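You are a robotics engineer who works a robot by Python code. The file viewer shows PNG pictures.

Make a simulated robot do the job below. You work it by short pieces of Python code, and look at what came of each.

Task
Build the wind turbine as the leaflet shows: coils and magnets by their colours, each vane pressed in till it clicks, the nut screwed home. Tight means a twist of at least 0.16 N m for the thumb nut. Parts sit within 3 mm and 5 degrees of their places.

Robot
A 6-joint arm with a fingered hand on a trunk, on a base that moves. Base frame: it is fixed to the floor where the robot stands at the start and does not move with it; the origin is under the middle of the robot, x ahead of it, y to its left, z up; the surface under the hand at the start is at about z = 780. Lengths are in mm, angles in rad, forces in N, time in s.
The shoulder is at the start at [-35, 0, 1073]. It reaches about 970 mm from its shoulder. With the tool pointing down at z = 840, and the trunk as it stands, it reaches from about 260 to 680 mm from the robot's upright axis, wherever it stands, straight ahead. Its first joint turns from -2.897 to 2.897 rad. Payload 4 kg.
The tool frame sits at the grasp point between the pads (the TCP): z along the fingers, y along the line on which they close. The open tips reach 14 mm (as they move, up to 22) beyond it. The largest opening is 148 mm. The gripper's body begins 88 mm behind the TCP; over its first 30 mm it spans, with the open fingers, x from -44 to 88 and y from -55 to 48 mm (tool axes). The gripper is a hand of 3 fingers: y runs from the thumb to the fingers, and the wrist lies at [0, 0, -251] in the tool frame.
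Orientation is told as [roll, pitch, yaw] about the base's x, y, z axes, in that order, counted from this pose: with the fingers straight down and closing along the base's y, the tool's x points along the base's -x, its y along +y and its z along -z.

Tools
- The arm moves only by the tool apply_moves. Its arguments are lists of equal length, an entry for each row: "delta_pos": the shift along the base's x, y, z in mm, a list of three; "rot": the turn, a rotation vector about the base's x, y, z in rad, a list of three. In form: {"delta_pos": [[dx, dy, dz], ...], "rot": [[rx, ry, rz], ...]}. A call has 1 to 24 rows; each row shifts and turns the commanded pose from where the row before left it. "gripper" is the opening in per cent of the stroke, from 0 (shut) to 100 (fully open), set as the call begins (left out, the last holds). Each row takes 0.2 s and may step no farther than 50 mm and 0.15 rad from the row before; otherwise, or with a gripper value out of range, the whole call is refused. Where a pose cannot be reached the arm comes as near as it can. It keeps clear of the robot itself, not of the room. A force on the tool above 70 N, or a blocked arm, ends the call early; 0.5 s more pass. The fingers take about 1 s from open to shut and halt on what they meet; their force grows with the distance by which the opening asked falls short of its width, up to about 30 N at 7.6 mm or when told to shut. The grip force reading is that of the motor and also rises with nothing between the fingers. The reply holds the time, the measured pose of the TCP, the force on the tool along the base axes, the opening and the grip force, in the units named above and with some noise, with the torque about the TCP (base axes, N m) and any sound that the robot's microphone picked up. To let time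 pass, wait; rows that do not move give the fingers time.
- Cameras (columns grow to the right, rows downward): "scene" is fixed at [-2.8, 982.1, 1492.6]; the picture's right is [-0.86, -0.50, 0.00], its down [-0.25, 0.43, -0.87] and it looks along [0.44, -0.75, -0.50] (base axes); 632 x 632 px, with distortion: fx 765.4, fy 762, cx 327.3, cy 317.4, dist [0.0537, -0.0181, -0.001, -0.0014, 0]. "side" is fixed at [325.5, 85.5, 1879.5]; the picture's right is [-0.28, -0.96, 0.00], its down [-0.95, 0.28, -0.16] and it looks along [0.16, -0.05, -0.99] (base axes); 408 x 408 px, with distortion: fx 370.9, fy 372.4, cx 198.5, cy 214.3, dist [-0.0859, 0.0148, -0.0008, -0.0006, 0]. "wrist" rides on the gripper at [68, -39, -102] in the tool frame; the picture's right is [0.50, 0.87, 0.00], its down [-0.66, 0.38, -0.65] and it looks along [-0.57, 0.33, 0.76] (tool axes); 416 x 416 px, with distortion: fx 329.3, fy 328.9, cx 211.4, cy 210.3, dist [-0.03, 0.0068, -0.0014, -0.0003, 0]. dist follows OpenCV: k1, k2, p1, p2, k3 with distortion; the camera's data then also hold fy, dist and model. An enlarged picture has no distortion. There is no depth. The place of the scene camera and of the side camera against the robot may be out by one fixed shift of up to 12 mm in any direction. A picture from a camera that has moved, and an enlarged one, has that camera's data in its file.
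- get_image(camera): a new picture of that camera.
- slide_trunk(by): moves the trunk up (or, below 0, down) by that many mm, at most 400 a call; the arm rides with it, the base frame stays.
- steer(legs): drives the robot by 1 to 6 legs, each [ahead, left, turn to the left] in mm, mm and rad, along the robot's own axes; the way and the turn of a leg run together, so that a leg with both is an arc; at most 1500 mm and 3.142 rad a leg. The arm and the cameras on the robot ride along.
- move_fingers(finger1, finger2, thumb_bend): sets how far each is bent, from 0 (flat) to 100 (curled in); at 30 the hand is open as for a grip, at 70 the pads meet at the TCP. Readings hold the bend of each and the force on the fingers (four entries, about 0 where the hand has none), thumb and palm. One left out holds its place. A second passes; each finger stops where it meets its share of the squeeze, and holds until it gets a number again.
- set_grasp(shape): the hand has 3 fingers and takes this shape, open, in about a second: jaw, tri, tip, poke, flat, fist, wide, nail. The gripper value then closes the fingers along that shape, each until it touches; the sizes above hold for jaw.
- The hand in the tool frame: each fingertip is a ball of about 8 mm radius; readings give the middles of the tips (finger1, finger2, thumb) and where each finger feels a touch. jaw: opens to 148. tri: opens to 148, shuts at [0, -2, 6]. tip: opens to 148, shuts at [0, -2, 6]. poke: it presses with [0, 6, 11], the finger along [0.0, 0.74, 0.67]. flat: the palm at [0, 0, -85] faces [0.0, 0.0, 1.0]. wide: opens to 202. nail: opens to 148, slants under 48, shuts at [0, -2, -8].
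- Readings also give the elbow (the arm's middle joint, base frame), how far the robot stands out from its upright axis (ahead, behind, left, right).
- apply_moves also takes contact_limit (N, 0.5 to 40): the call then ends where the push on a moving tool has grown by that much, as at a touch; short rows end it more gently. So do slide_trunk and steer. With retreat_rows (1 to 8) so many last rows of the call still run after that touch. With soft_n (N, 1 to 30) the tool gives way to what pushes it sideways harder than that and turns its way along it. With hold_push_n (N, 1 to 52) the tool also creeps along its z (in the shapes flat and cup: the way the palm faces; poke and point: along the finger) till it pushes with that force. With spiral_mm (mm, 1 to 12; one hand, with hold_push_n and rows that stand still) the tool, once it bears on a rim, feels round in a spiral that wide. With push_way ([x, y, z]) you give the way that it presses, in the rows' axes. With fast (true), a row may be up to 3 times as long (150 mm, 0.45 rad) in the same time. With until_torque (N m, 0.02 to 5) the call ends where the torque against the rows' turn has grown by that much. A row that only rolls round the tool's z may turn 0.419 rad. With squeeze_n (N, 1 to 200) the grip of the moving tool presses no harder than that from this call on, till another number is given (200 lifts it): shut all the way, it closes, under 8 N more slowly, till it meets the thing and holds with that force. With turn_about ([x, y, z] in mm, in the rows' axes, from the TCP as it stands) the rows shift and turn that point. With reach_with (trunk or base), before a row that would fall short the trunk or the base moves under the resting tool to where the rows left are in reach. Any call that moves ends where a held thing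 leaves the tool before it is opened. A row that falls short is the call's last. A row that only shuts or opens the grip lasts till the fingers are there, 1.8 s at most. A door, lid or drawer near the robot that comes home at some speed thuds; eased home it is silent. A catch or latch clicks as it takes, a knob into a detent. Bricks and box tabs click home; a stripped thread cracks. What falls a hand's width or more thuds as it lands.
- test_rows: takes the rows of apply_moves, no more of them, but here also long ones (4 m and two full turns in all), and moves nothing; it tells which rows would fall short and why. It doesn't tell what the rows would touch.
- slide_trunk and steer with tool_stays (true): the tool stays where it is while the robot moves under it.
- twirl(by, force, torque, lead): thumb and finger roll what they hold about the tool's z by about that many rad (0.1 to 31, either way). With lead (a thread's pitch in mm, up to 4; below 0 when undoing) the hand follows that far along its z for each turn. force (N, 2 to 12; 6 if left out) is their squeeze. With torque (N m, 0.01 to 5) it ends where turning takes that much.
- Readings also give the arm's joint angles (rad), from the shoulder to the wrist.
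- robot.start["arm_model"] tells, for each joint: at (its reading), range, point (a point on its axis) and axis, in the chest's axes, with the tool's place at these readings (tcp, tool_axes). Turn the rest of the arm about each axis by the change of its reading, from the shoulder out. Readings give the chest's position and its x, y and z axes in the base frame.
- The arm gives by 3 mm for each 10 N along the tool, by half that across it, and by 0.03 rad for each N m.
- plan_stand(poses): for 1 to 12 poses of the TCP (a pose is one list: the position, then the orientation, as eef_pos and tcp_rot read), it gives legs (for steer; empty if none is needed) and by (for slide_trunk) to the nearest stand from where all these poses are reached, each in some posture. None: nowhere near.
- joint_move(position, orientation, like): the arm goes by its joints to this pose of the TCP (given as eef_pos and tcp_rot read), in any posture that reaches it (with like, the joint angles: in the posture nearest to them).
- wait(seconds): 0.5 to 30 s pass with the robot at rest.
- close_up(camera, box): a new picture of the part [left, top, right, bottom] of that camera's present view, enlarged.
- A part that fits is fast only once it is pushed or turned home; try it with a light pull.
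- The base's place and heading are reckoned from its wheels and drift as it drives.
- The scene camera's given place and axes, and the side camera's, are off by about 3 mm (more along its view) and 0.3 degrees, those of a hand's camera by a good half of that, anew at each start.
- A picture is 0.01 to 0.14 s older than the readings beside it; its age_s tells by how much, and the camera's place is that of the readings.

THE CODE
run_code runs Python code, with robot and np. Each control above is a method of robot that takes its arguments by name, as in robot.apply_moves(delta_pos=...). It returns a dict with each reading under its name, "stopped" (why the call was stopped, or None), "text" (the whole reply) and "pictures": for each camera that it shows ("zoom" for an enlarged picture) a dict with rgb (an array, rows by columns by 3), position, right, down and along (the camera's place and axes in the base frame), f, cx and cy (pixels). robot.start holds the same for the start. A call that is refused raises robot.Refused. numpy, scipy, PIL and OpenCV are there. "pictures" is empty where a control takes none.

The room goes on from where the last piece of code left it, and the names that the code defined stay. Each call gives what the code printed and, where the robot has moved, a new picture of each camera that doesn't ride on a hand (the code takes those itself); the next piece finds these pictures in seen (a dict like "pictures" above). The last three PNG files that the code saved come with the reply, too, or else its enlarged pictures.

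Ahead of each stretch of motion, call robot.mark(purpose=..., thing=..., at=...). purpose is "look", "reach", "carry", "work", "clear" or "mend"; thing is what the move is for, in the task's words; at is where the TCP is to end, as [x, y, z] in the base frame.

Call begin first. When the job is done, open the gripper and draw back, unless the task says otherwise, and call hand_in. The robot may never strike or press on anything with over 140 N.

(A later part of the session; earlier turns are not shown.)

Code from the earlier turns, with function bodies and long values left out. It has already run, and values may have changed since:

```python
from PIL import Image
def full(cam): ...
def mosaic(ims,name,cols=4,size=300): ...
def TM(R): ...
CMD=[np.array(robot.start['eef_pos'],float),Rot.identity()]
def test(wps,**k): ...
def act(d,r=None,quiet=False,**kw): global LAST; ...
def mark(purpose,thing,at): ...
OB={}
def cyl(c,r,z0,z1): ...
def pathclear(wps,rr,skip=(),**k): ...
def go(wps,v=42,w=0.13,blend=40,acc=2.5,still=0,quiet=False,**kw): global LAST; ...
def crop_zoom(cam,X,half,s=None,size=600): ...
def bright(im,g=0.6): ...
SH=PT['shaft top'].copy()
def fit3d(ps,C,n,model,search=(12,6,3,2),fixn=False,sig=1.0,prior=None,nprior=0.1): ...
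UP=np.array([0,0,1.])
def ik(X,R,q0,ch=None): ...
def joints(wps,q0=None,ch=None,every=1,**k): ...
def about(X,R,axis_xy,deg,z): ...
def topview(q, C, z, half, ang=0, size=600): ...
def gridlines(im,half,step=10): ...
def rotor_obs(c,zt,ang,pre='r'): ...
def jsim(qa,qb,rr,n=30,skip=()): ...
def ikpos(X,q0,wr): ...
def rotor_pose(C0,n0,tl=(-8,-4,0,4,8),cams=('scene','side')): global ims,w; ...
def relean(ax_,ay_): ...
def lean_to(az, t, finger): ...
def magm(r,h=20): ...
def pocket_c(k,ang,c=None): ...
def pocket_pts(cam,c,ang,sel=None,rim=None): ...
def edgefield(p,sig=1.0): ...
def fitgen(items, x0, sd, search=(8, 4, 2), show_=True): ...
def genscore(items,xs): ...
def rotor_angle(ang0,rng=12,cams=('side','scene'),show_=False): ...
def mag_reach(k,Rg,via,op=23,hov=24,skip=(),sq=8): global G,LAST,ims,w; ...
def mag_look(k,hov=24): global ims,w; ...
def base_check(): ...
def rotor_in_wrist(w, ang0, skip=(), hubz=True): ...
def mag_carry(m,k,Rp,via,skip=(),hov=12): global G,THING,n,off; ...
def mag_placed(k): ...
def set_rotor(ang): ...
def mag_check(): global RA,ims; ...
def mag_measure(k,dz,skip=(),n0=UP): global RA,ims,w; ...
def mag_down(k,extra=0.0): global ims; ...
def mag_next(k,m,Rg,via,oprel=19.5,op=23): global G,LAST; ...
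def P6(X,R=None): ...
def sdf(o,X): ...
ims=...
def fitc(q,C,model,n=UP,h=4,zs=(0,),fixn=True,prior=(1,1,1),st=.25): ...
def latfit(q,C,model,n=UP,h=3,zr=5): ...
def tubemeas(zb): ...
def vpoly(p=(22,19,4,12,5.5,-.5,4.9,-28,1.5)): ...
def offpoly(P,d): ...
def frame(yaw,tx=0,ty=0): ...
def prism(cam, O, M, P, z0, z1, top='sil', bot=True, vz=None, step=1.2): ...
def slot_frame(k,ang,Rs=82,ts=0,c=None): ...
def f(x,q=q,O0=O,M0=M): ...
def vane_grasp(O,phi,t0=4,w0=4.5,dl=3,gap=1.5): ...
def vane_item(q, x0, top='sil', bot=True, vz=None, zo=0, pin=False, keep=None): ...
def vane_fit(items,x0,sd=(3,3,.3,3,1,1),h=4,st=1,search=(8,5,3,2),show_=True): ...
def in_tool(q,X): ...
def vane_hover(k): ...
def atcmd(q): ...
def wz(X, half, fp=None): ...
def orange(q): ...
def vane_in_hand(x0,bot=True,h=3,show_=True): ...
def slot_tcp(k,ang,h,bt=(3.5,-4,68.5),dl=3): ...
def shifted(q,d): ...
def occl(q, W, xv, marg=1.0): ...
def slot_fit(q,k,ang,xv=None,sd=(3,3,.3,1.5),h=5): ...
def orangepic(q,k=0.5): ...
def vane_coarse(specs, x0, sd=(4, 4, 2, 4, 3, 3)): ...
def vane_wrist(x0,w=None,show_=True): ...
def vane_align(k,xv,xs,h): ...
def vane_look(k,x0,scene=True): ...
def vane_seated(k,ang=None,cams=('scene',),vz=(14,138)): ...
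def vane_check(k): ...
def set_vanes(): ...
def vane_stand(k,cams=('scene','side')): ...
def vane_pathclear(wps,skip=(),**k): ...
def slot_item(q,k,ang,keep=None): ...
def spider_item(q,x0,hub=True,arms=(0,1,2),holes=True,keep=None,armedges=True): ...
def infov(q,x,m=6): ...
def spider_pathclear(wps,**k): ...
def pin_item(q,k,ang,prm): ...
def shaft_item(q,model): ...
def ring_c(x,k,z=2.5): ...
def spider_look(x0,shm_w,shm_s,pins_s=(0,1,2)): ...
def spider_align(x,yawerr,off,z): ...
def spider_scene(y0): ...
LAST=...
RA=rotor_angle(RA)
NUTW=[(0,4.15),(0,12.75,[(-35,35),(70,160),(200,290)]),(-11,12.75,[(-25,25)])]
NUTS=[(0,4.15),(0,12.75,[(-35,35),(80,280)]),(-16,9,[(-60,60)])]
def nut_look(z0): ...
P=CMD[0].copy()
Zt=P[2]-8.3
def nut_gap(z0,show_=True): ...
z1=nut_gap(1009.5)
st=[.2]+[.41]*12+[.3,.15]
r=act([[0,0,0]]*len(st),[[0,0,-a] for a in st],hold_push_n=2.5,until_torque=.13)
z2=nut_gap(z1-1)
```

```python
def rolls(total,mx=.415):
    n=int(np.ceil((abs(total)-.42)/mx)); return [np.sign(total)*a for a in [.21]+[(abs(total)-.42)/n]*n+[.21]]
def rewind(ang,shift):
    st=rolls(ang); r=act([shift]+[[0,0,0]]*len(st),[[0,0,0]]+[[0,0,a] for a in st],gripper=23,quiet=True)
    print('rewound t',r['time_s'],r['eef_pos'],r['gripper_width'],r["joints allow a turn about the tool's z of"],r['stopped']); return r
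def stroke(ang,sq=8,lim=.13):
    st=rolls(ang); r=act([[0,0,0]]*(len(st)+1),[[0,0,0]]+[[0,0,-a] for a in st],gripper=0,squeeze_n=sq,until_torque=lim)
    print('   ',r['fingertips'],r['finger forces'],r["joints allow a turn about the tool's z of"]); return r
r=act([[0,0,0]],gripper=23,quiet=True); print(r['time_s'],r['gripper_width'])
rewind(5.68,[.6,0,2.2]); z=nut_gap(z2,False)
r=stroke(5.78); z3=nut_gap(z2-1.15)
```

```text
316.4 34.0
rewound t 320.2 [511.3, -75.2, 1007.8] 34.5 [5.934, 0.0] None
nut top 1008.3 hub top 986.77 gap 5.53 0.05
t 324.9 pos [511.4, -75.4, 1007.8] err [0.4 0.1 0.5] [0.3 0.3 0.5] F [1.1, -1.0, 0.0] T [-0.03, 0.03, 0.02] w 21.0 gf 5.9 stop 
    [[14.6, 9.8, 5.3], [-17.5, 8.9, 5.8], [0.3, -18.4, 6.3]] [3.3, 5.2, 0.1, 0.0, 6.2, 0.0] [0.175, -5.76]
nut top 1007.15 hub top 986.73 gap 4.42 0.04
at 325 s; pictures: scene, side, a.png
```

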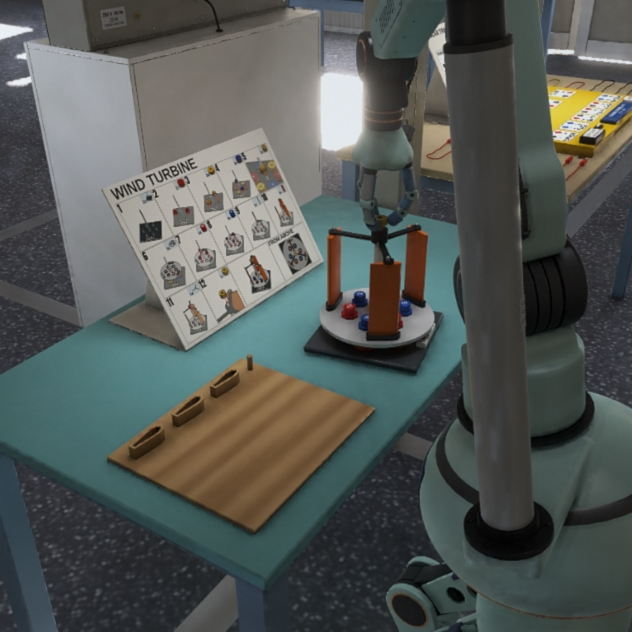

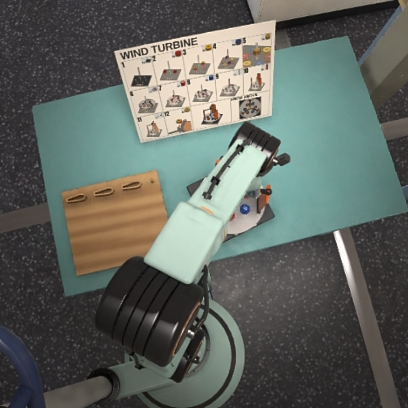

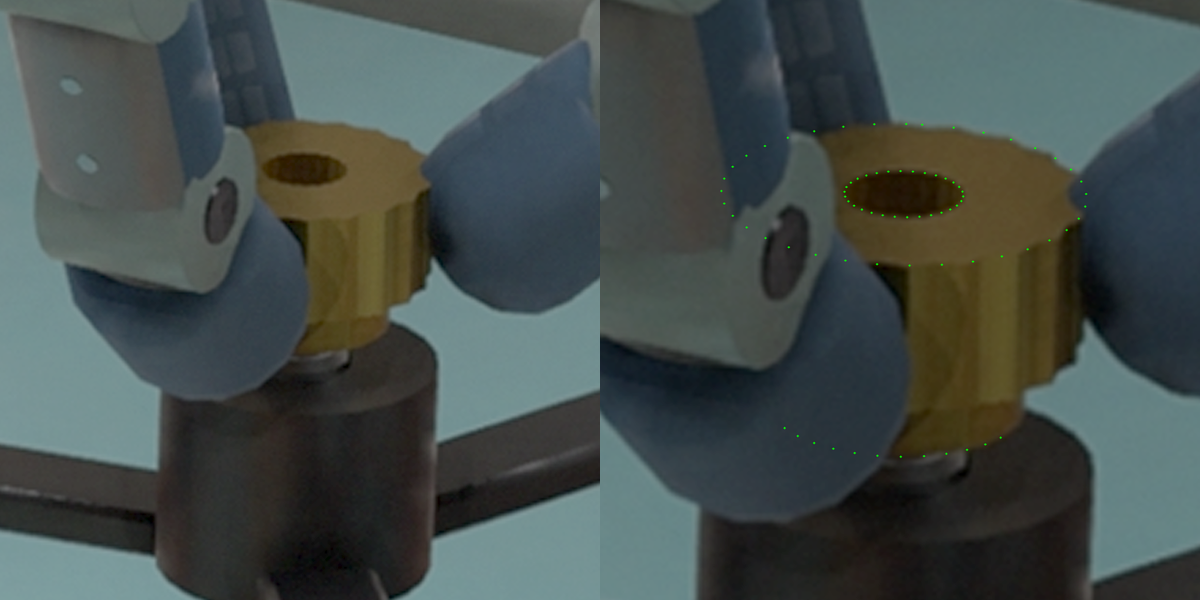

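```python
def rewind(ang,shift):
    st=rolls(ang); r=act([[0,0,0],shift]+[[0,0,0]]*len(st),[[0,0,0]]*2+[[0,0,a] for a in st],gripper=23,quiet=True)
    print('rewound t',r['time_s'],r['eef_pos'],r['gripper_width'],r["joints allow a turn about the tool's z of"],r['stopped']); return r
z=z3
for i in range(3):
    r=rewind(5.78,[.15,-.15,-1.25])
    if r['stopped']: break
    zb=nut_gap(z,False)
    r=stroke(5.78); zn=nut_gap(z-1.15)
    dz=z-zn; z=zn
    if r['stopped'] or r.get('heard') or abs(dz-1.15)>.3: break
```

```text
rewound t 330.0 [509.5, -75.9, 1006.7] 33.1 [5.934, 0.0] None
nut top 1007.16 hub top 986.72 gap 4.44 0.04
t 334.3 pos [511.5, -75.8, 1004.5] err [ 0.4 -0.1 -1.6] [0.2 0.1 0.2] F [-0.5, 1.3, 0.3] T [0.02, -0.05, 0.03] w 21.7 gf 8.0 stop 
    [[14.6, 8.8, 4.9], [-17.5, 9.7, 6.1], [0.0, -18.1, 6.4]] [5.1, 7.9, 0.1, 0.0, 7.1, 0.1] [0.175, -5.76]
nut top 1006.02 hub top 986.74 gap 3.28 0.04
rewound t 338.7 [511.8, -75.3, 1004.3] 32.8 [5.934, 0.0] None
nut top 1006.02 hub top 986.74 gap 3.28 0.06
t 343.6 pos [512.4, -75.9, 1004.8] err [ 1.1 -0.1 -0. ] [0.3 0.  0.2] F [-0.8, 2.9, -0.6] T [0.02, 0.0, 0.06] w 21.0 gf 8.2 stop 
    [[14.6, 9.5, 6.1], [-15.6, 8.2, 5.7], [0.5, -17.9, 5.0]] [7.3, 7.2, 0.0, 0.0, 5.7, 0.1] [0.175, -5.76]
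nut top 1004.89 hub top 986.8 gap 2.09 0.05
rewound t 348.7 [512.9, -76.4, 1004.6] 34.4 [5.934, 0.0] None
nut top 1004.89 hub top 986.77 gap 2.12 0.04
t 352.3 pos [512.3, -75.7, 1002.5] err [0. 0. 0.] [0. 0. 0.] F [-0.4, -1.7, 0.0] T [-0.03, 0.0, 0.07] w 21.6 gf 7.7 stop stopped in row 11: the torque grew by the amount asked; the commanded 
    [[11.8, 11.8, 5.2], [-17.0, 6.6, 4.7], [0.4, -19.2, 6.1]] [5.6, 6.6, 0.0, 0.0, 8.2, 0.0] [2.443, -3.491]
nut top 1004.46 hub top 986.74 gap 1.72 0.04
at 352 s; pictures: scene, side, a.png
```

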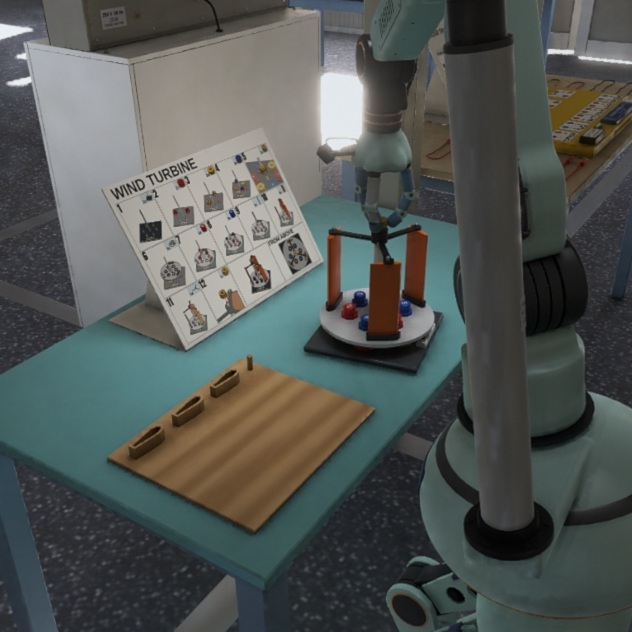

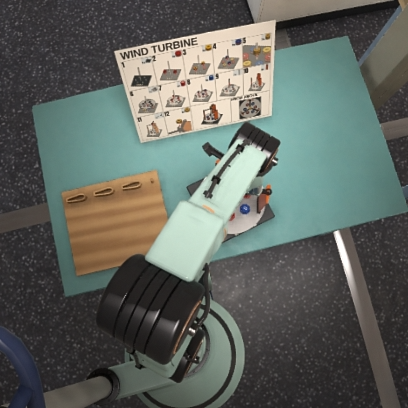

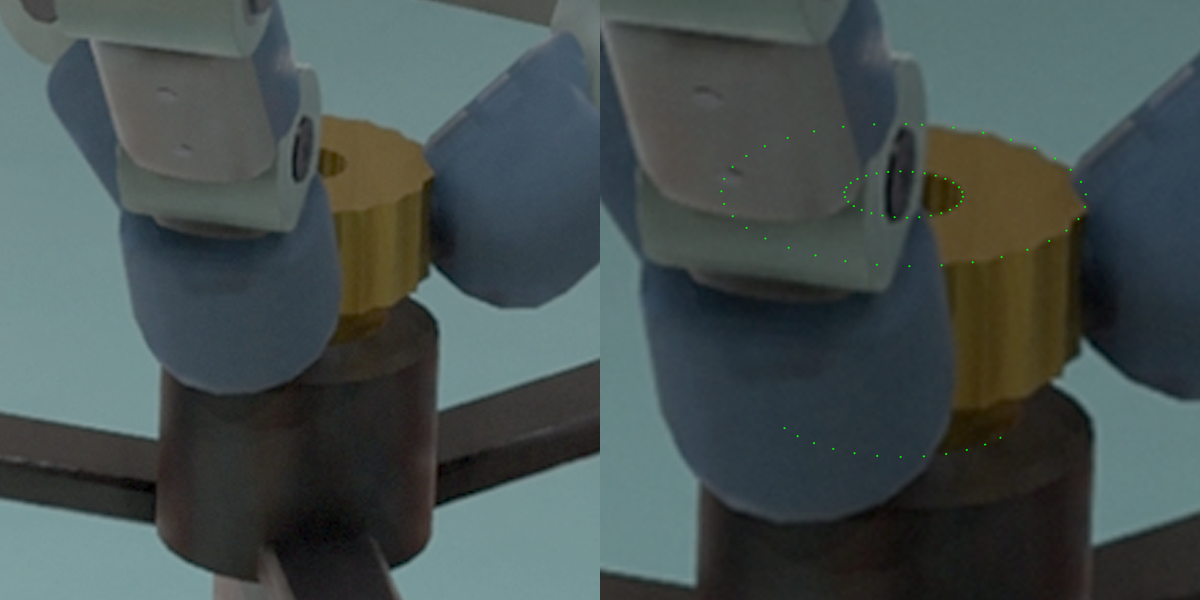

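```python
p=robot.get_image(camera='wrist'); print([k for k in p.keys()]); print(LAST['text'][-420:])
def tq(n=20):
    A=[]
    for i in range(n):
        p=robot.close_up(camera='wrist',box=[150,100,270,220])
        if 'torque' not in p: return None
        A.append(p['torque']+p['wrist_force']+[p['time_s']])
    A=np.array(A); print('torque',A[:,:3].mean(0).round(3),'sd',A[:,2].std().round(3),'F',A[:,3:6].mean(0).round(2),A[0,6],A[-1,6]); return A[:,2].mean()
tq()
q=wz(np.r_[SH[:2],995],30); mosaic([bright(q['rgb'],.6),bright(crop_zoom('scene',np.r_[SH[:2],992],22,size=700)['rgb'],.45)],'a.png',2,700)
```

```text
['stopped', 'text', 'taken', 'pictures']
434.4]
joints allow a turn about the tool's z of: [2.443, -3.491]
trunk travel left (down, up): [-225.0, 92.0]
robot x, y, heading: [240.2, 175.5, 0.005]
stands out: [357.0, 302.0, 354.0, 312.0]
chest position: [175.6, 176.9, 1077.3]
chest axes: [[0.9857, 0.003, -0.1687], [-0.003, 1.0, 0.0001], [0.1687, 0.0004, 0.9857]]
stopped in row 11: the torque grew by the amount asked; the commanded pose is now the measured one
at 352 s; pictures: a.png
```

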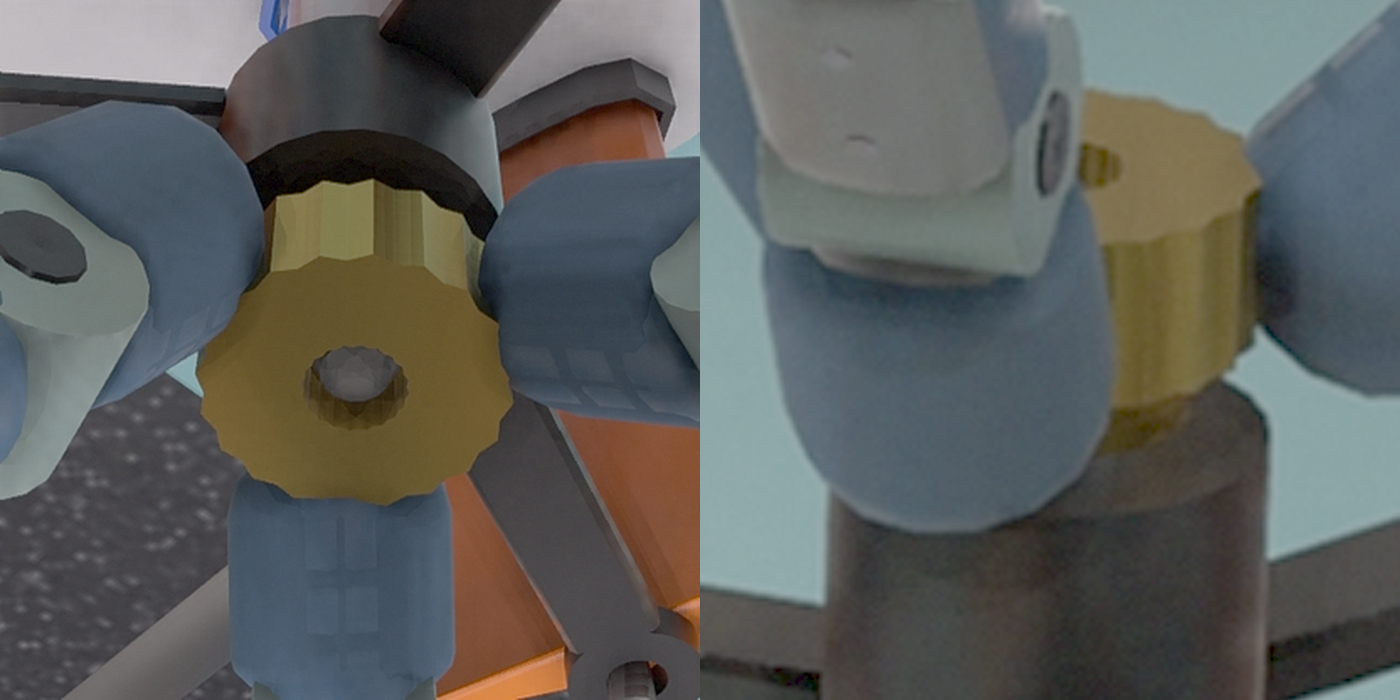

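```python
def knurl(show_=False):
    # the nut's angle (mod 20 deg) from its top outline in the wrist picture
    q=wz(np.r_[SH[:2],1004],22); C0=CMD[0]+[0,0,1.5]; n0=len(ims); C,_,e=fitc(q,np.r_[C0[:2],C0[2]],NUTW[:2],h=3,prior=(2,2,1.)); del ims[n0:]
    tv=topview(q,C,C[2],16,ang=0,size=480); return tv
tv0=knurl(); R_a=CMD[1]
r=act([[0,0,0]]*2,gripper=0,squeeze_n=18)
r=act([[0,0,0]]*20,[[0,0,-.04]]*20,until_torque=.16); print(r['text'].split('\n')[-1],r['fingertips'],r['finger forces'])
print('turned',(CMD[1]*R_a.inv()).as_rotvec())
tv1=knurl(); mosaic([gridlines(bright(t,.6),16,4) for t in(tv0,tv1)],'b.png',2,600)
```

```text
t 352.9 pos [512.1, -76.0, 1002.4] err [-0.2 -0.3 -0.1] [ 0.   0.  -0.1] F [-0.17, -0.99, 0.04] T [-0.04, 0.02, 0.01] w 21.4 gf 12.6 stop 
t 356.4 pos [512.4, -77.6, 1004.2] err [0. 0. 0.] [0. 0. 0.] F [0.4, -0.1, -0.3] T [0.0, 0.02, 0.16] w 21.7 gf 18.2 stop stopped in row 14: the torque grew by the amount asked; the commanded 
stopped in row 14: the torque grew by the amount asked; the commanded pose is now the measured one [[15.3, 3.9, 5.8], [-13.1, 10.4, 5.4], [0.3, -18.5, 5.1]] [12.7, 17.7, 0.0, 0.1, 21.0, 0.1]
turned [-0.   -0.   -0.53]
at 356 s; pictures: scene, side, b.png
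```

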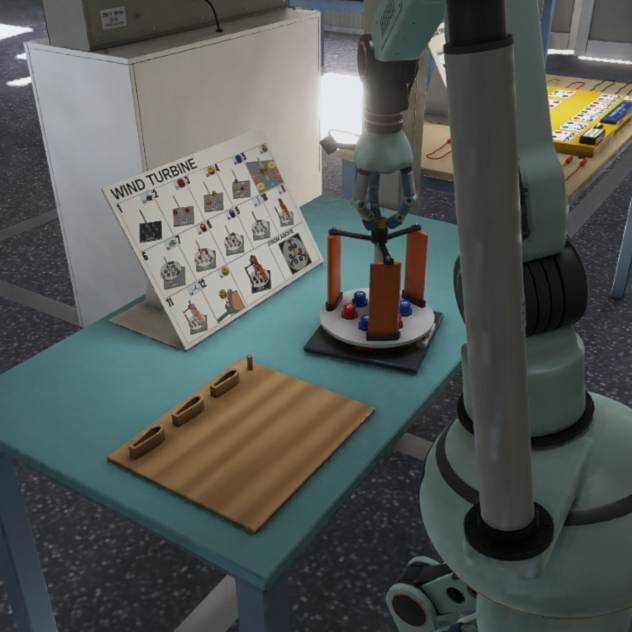

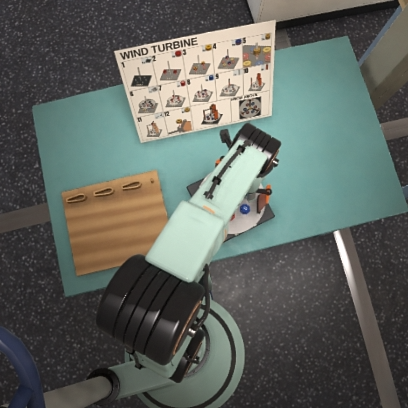

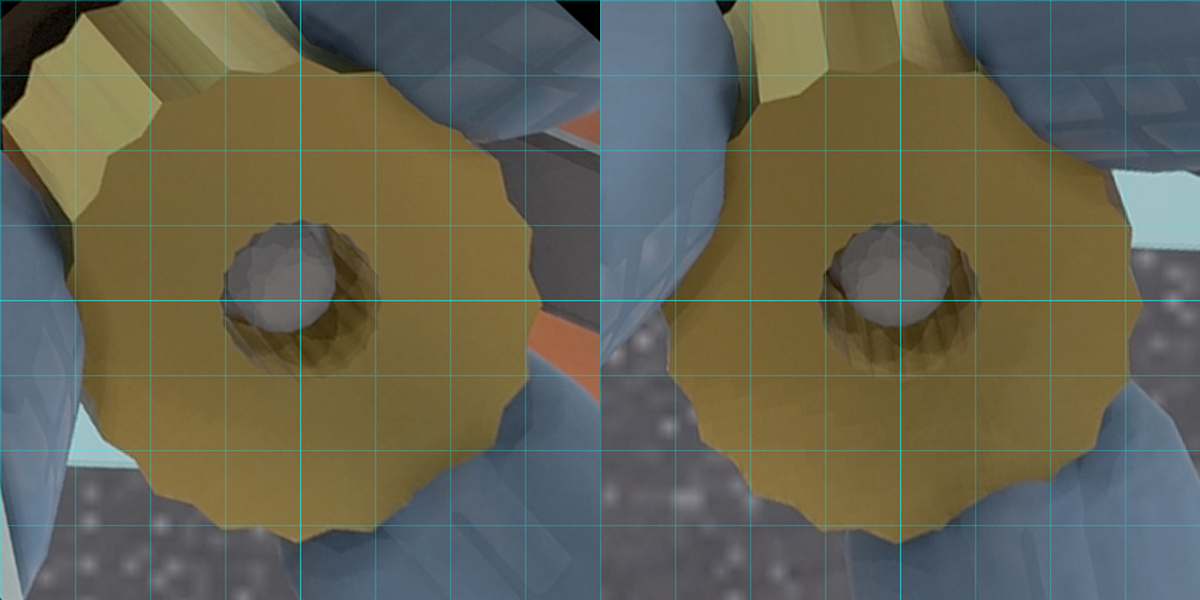

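```python
R_a=CMD[1]
r=act([[0,0,0]]*12,[[0,0,-.03]]*10+[[0,0,0]]*2,gripper=0,squeeze_n=24,until_torque=.10); print(r['text'].split('\n')[-1],r['fingertips'],r['finger forces'],r.get('heard'))
print('turned',(CMD[1]*R_a.inv()).as_rotvec(), r["joints allow a turn about the tool's z of"])
tv2=knurl(); mosaic([gridlines(bright(t,.6),16,4) for t in(tv1,tv2)],'b.png',2,600)
```

```text
t 357.8 pos [512.5, -77.7, 1003.9] err [0. 0. 0.] [0. 0. 0.] F [0.7, -0.3, -0.6] T [-0.05, 0.0, 0.29] w 22.5 gf 24.0 stop stopped in row 4: the torque grew by the amount asked; the commanded p
stopped in row 4: the torque grew by the amount asked; the commanded pose is now the measured one [[14.6, 4.6, 4.8], [-13.1, 10.4, 5.4], [0.3, -18.5, 5.1]] [17.7, 25.2, 0.1, 0.0, 27.8, 0.1] None
turned [ 0.    0.   -0.08] [1.745, -4.014]
at 358 s; pictures: scene, side, b.png
```

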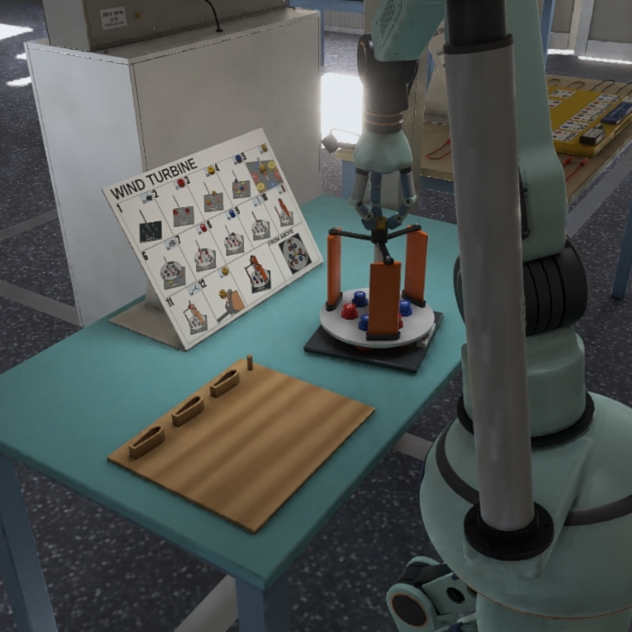

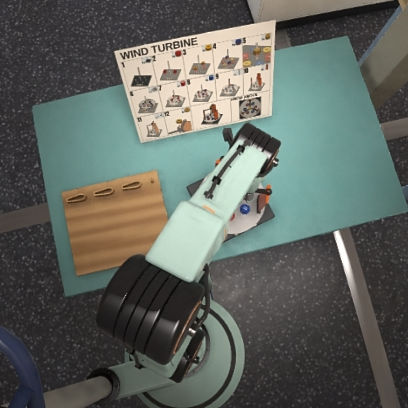

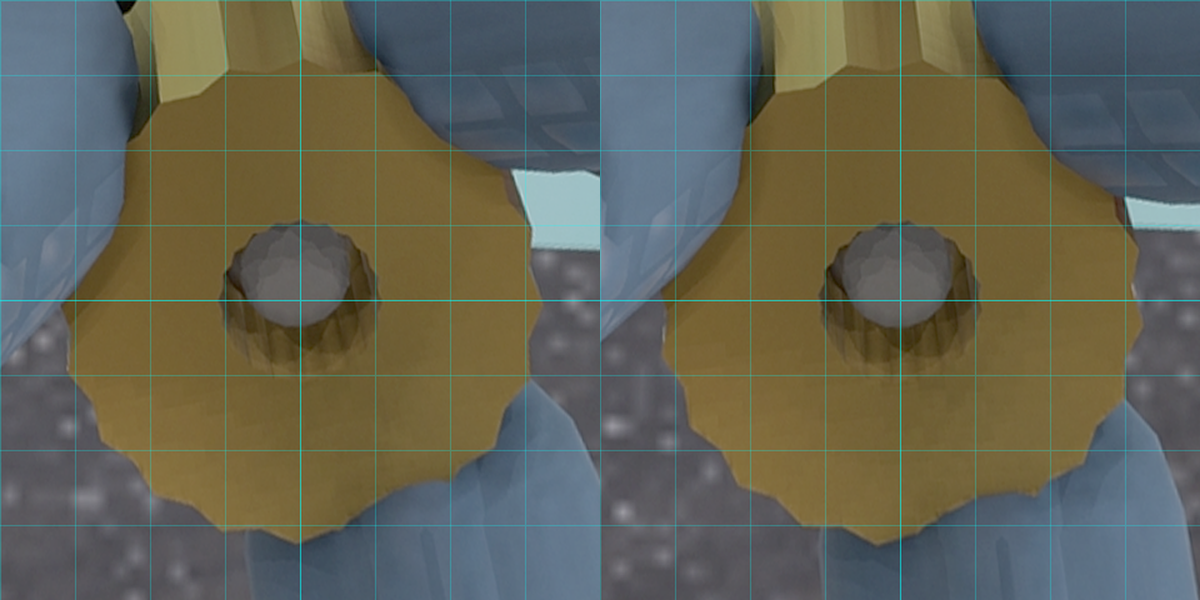

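```python
P=CMD[0].copy(); E=np.array([500.,150,1100])
wps=[(P+[0,0,65],None,30),(E,None)]
OB['nut']=cyl(SH,13,988,1004.5); pathclear(wps,45)
if test(wps):
    mark('clear','thumb nut',E)
    r=act([[0,0,0]],gripper=40); print(r['finger forces'])
    r=go(wps,gripper=100,v=36)
    ims.clear(); z=nut_gap(1004.4,False)
    qs=crop_zoom('scene',[*SH[:2],895],135,size=1000); qd=crop_zoom('side',[*SH[:2],900],130,size=1000)
    mosaic([bright(qs['rgb'],.7),bright(qd['rgb'],.8)],'b.png',2,950)
    mosaic([bright(crop_zoom('scene',np.r_[SH[:2],988],28,size=700)['rgb'],.5),bright(crop_zoom('scene',np.r_[SH[:2],810],120,size=700)['rgb'],.45)],'a.png',2,800)
```

```text
clearance (21.2, 'nut', 'tip2', 0)
10 rows: every row is in reach
t 359.0 pos [512.3, -77.7, 1004.0] err [-0.2  0.   0.1] [-0.   0.1 -0.4] F [0.35, -0.13, 0.23] T [-0.01, -0.01, 0.06] w 61.1 gf 0.0 stop 
[0.1, 0.0, 0.1, 0.0, 0.0, 0.0]
t 361.6 pos [499.5, 151.0, 1100.4] err [-0.5  1.   0.4] [-0.2  0.  -0.4] F [-0.2, 0.6, -0.4] T [0.01, 0.02, 0.0] w 147.9 gf 0.1 stop 
nut top 1004.43 hub top 986.69 gap 1.74 0.06
at 362 s; pictures: scene, side, b.png, a.png
```

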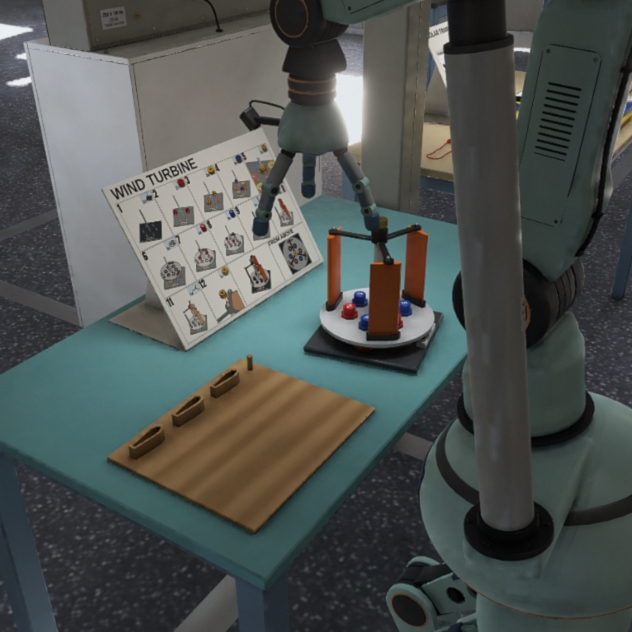

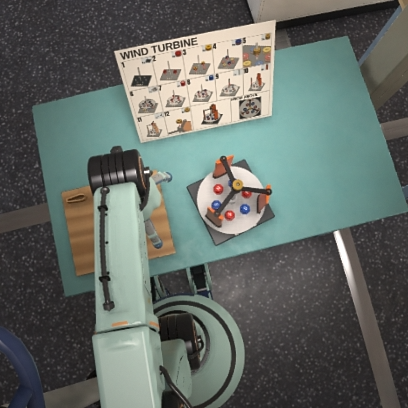

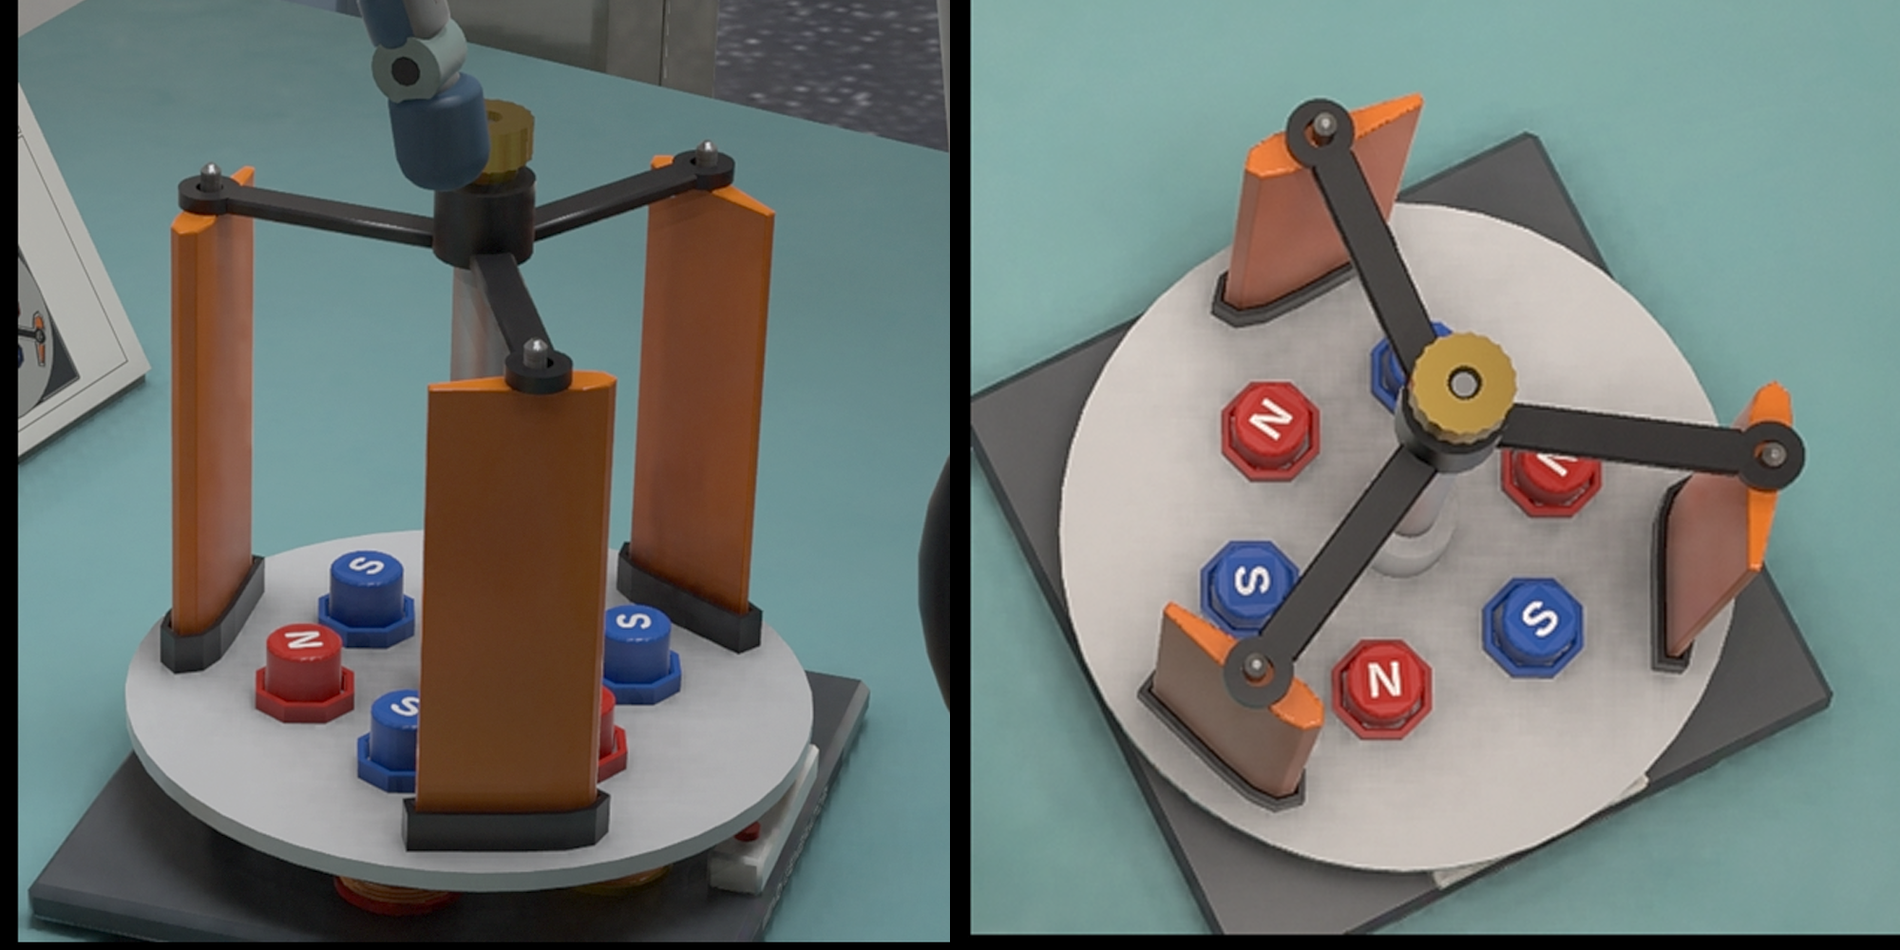

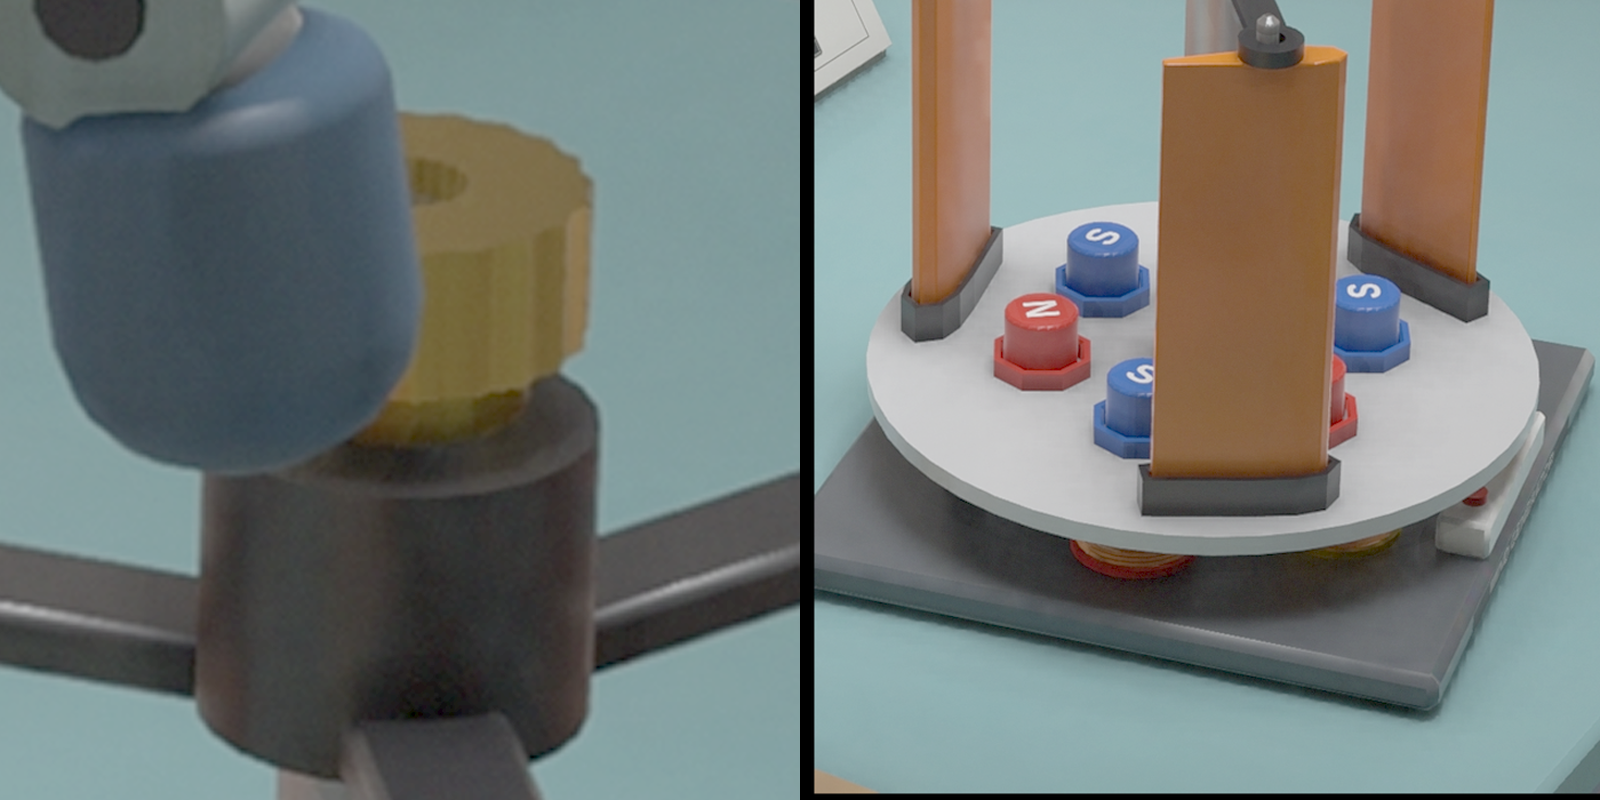

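```python
ims.clear(); RA=rotor_angle(RA)
for k in range(3): vane_stand(k)
y,_=spider_scene(np.r_[SH[:2],964.6,RA+.6,0,0])
ims.clear()
try: mag_check()
except Exception as e: print('mag_check',e)
mosaic(ims,'a.png',4,350)
p=robot.close_up(camera='side',box=[112,5,282,150])['pictures']['zoom']; Image.fromarray(p['rgb']).resize((p['rgb'].shape[1]*3,p['rgb'].shape[0]*3),Image.LANCZOS).save('b.png')
```

```text
rotor angle [5.72] (np.float64(0.222), 140)
vane 0 foot off [-0.25  0.76 -0.32] yaw 1.0348497887968335 lean [-0.12  0.19] pin off [-0.58  1.25 -0.32] (np.float64(0.043), 150)
vane 1 foot off [-1.1  -0.37 -0.3 ] yaw 0.22412435674038989 lean [-0.07  0.08] pin off [-1.29 -0.15 -0.3 ] (np.float64(0.079), 146)
vane 2 foot off [0.19 0.32 0.04] yaw -0.3043574997682299 lean [ 0.02 -0.05] pin off [0.24 0.18 0.04] (np.float64(0.044), 151)
scene spider [509.58 -74.73 964.67   6.94   0.03  -0.02] (np.float64(0.081), 80)
rotor angle [5.84] (np.float64(0.218), 147)
pocket 0 magnet top [ 0.15  0.28 -0.5 ] [-0.13  2.21] 0.04
pocket 4 magnet top [-1.36  1.36  0.83] [-1.17  0.79] 0.07
pocket 2 magnet top [ 0.71 -0.9   0.51] [ 3.49 -5.97] 0.05
pocket 3 magnet top [0.24 0.93 1.1 ] [ 3.96 -0.16] 0.06
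pocket 5 magnet top [ 0.02  0.52 -0.46] [-2.46  4.58] 0.05
pocket 1 magnet top [ 0.24 -0.6  -0.73] [0.99 1.24] 0.07
at 362 s; pictures: a.png, b.png
```

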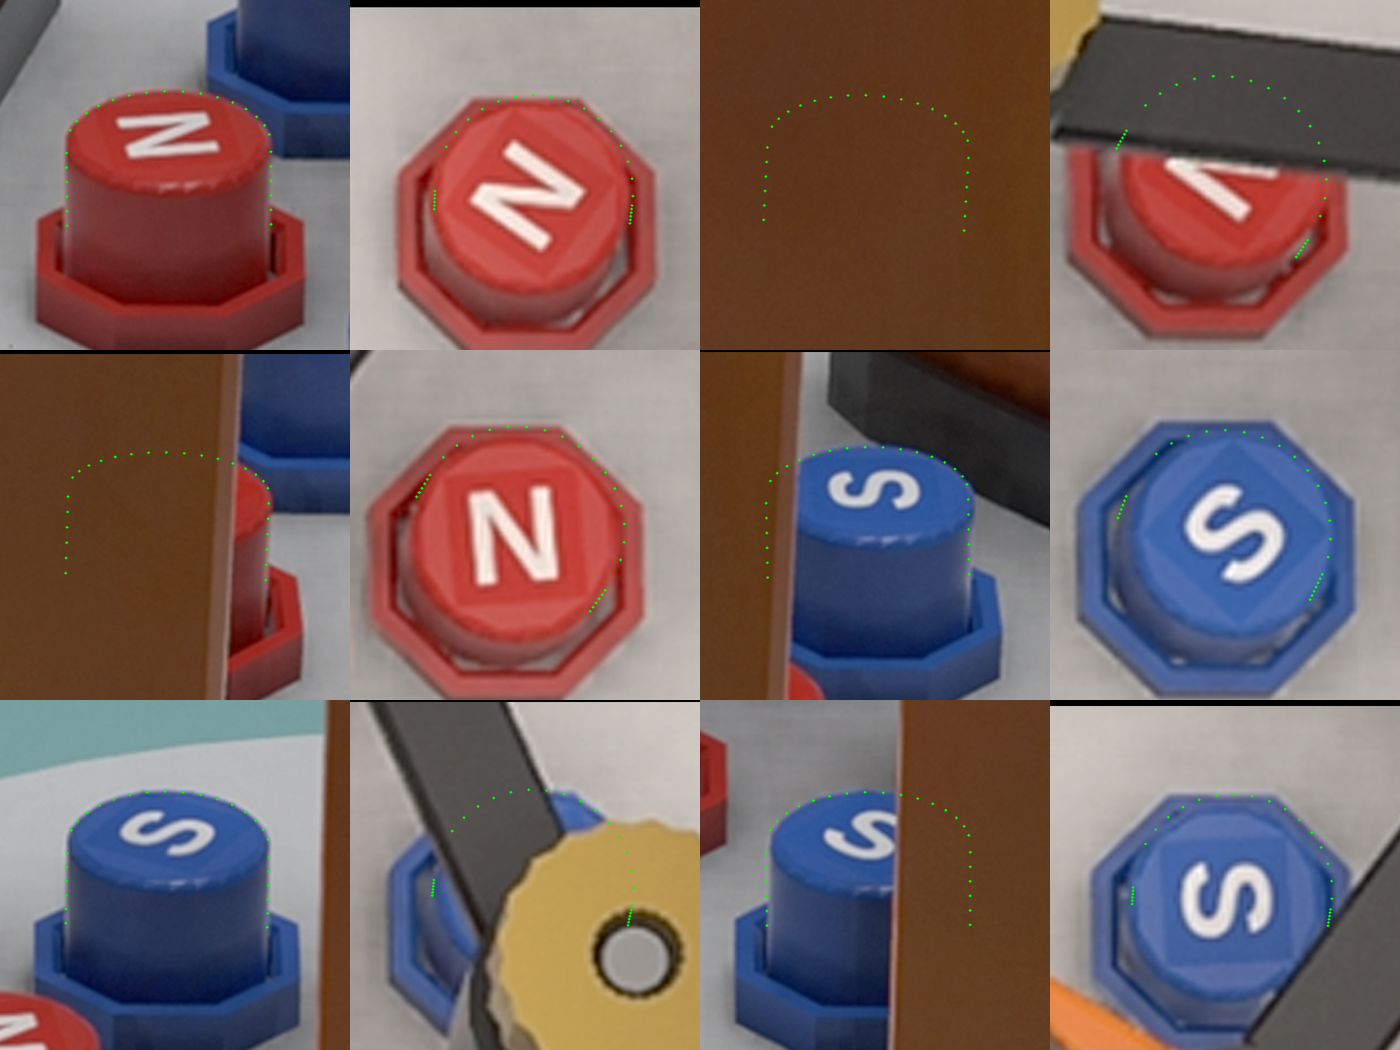

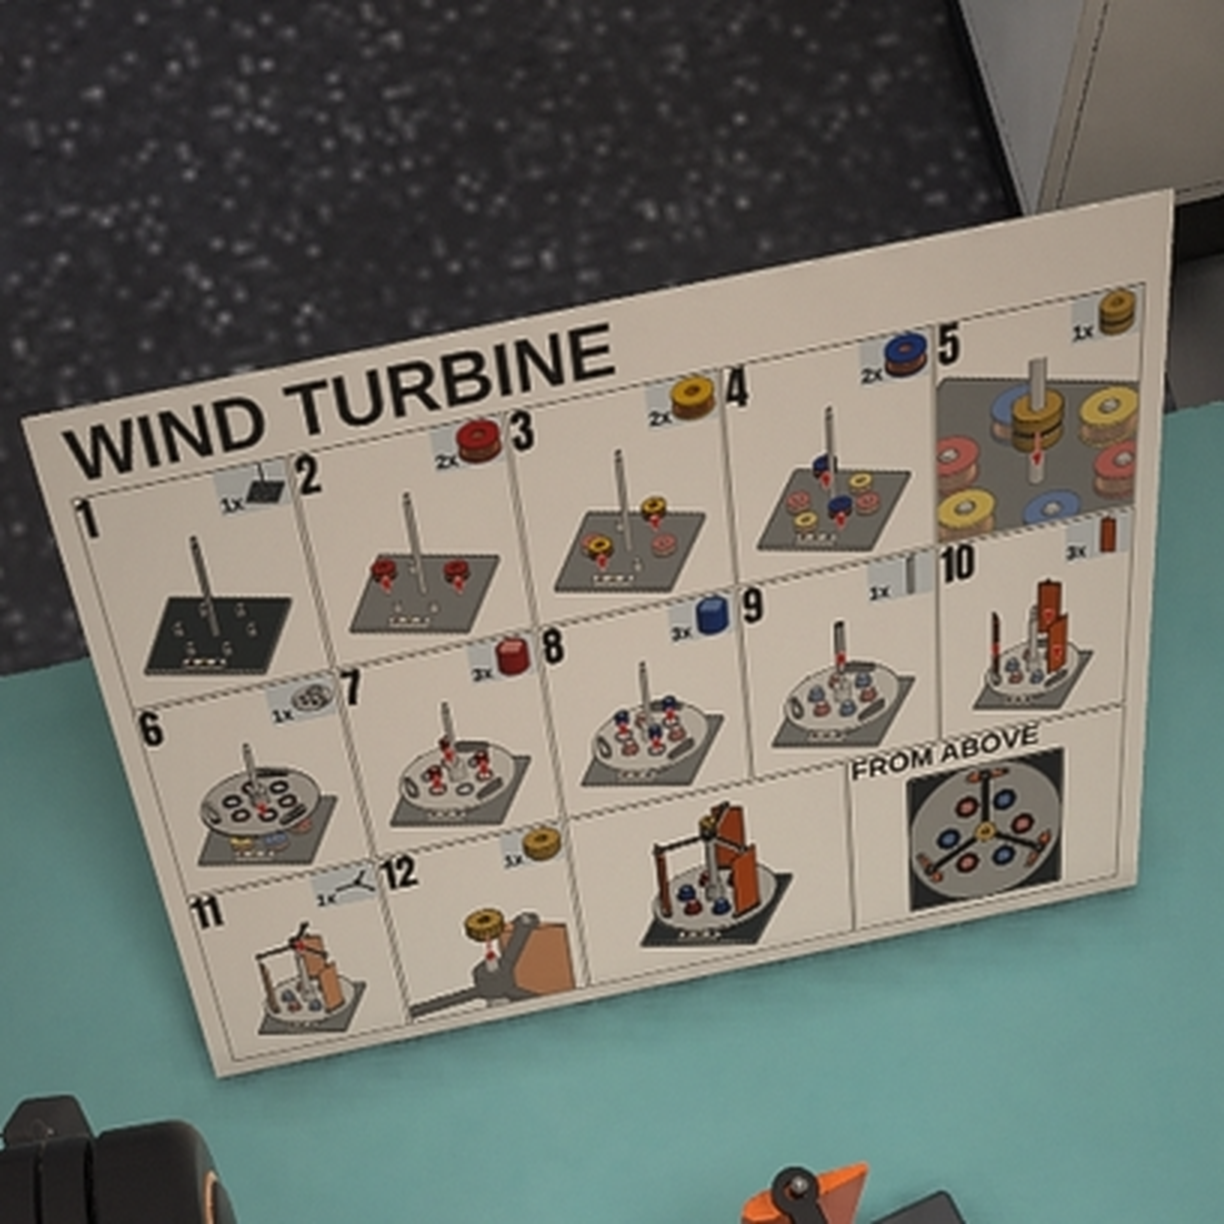

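Request:
hand_in()

```text
Handed in.
```

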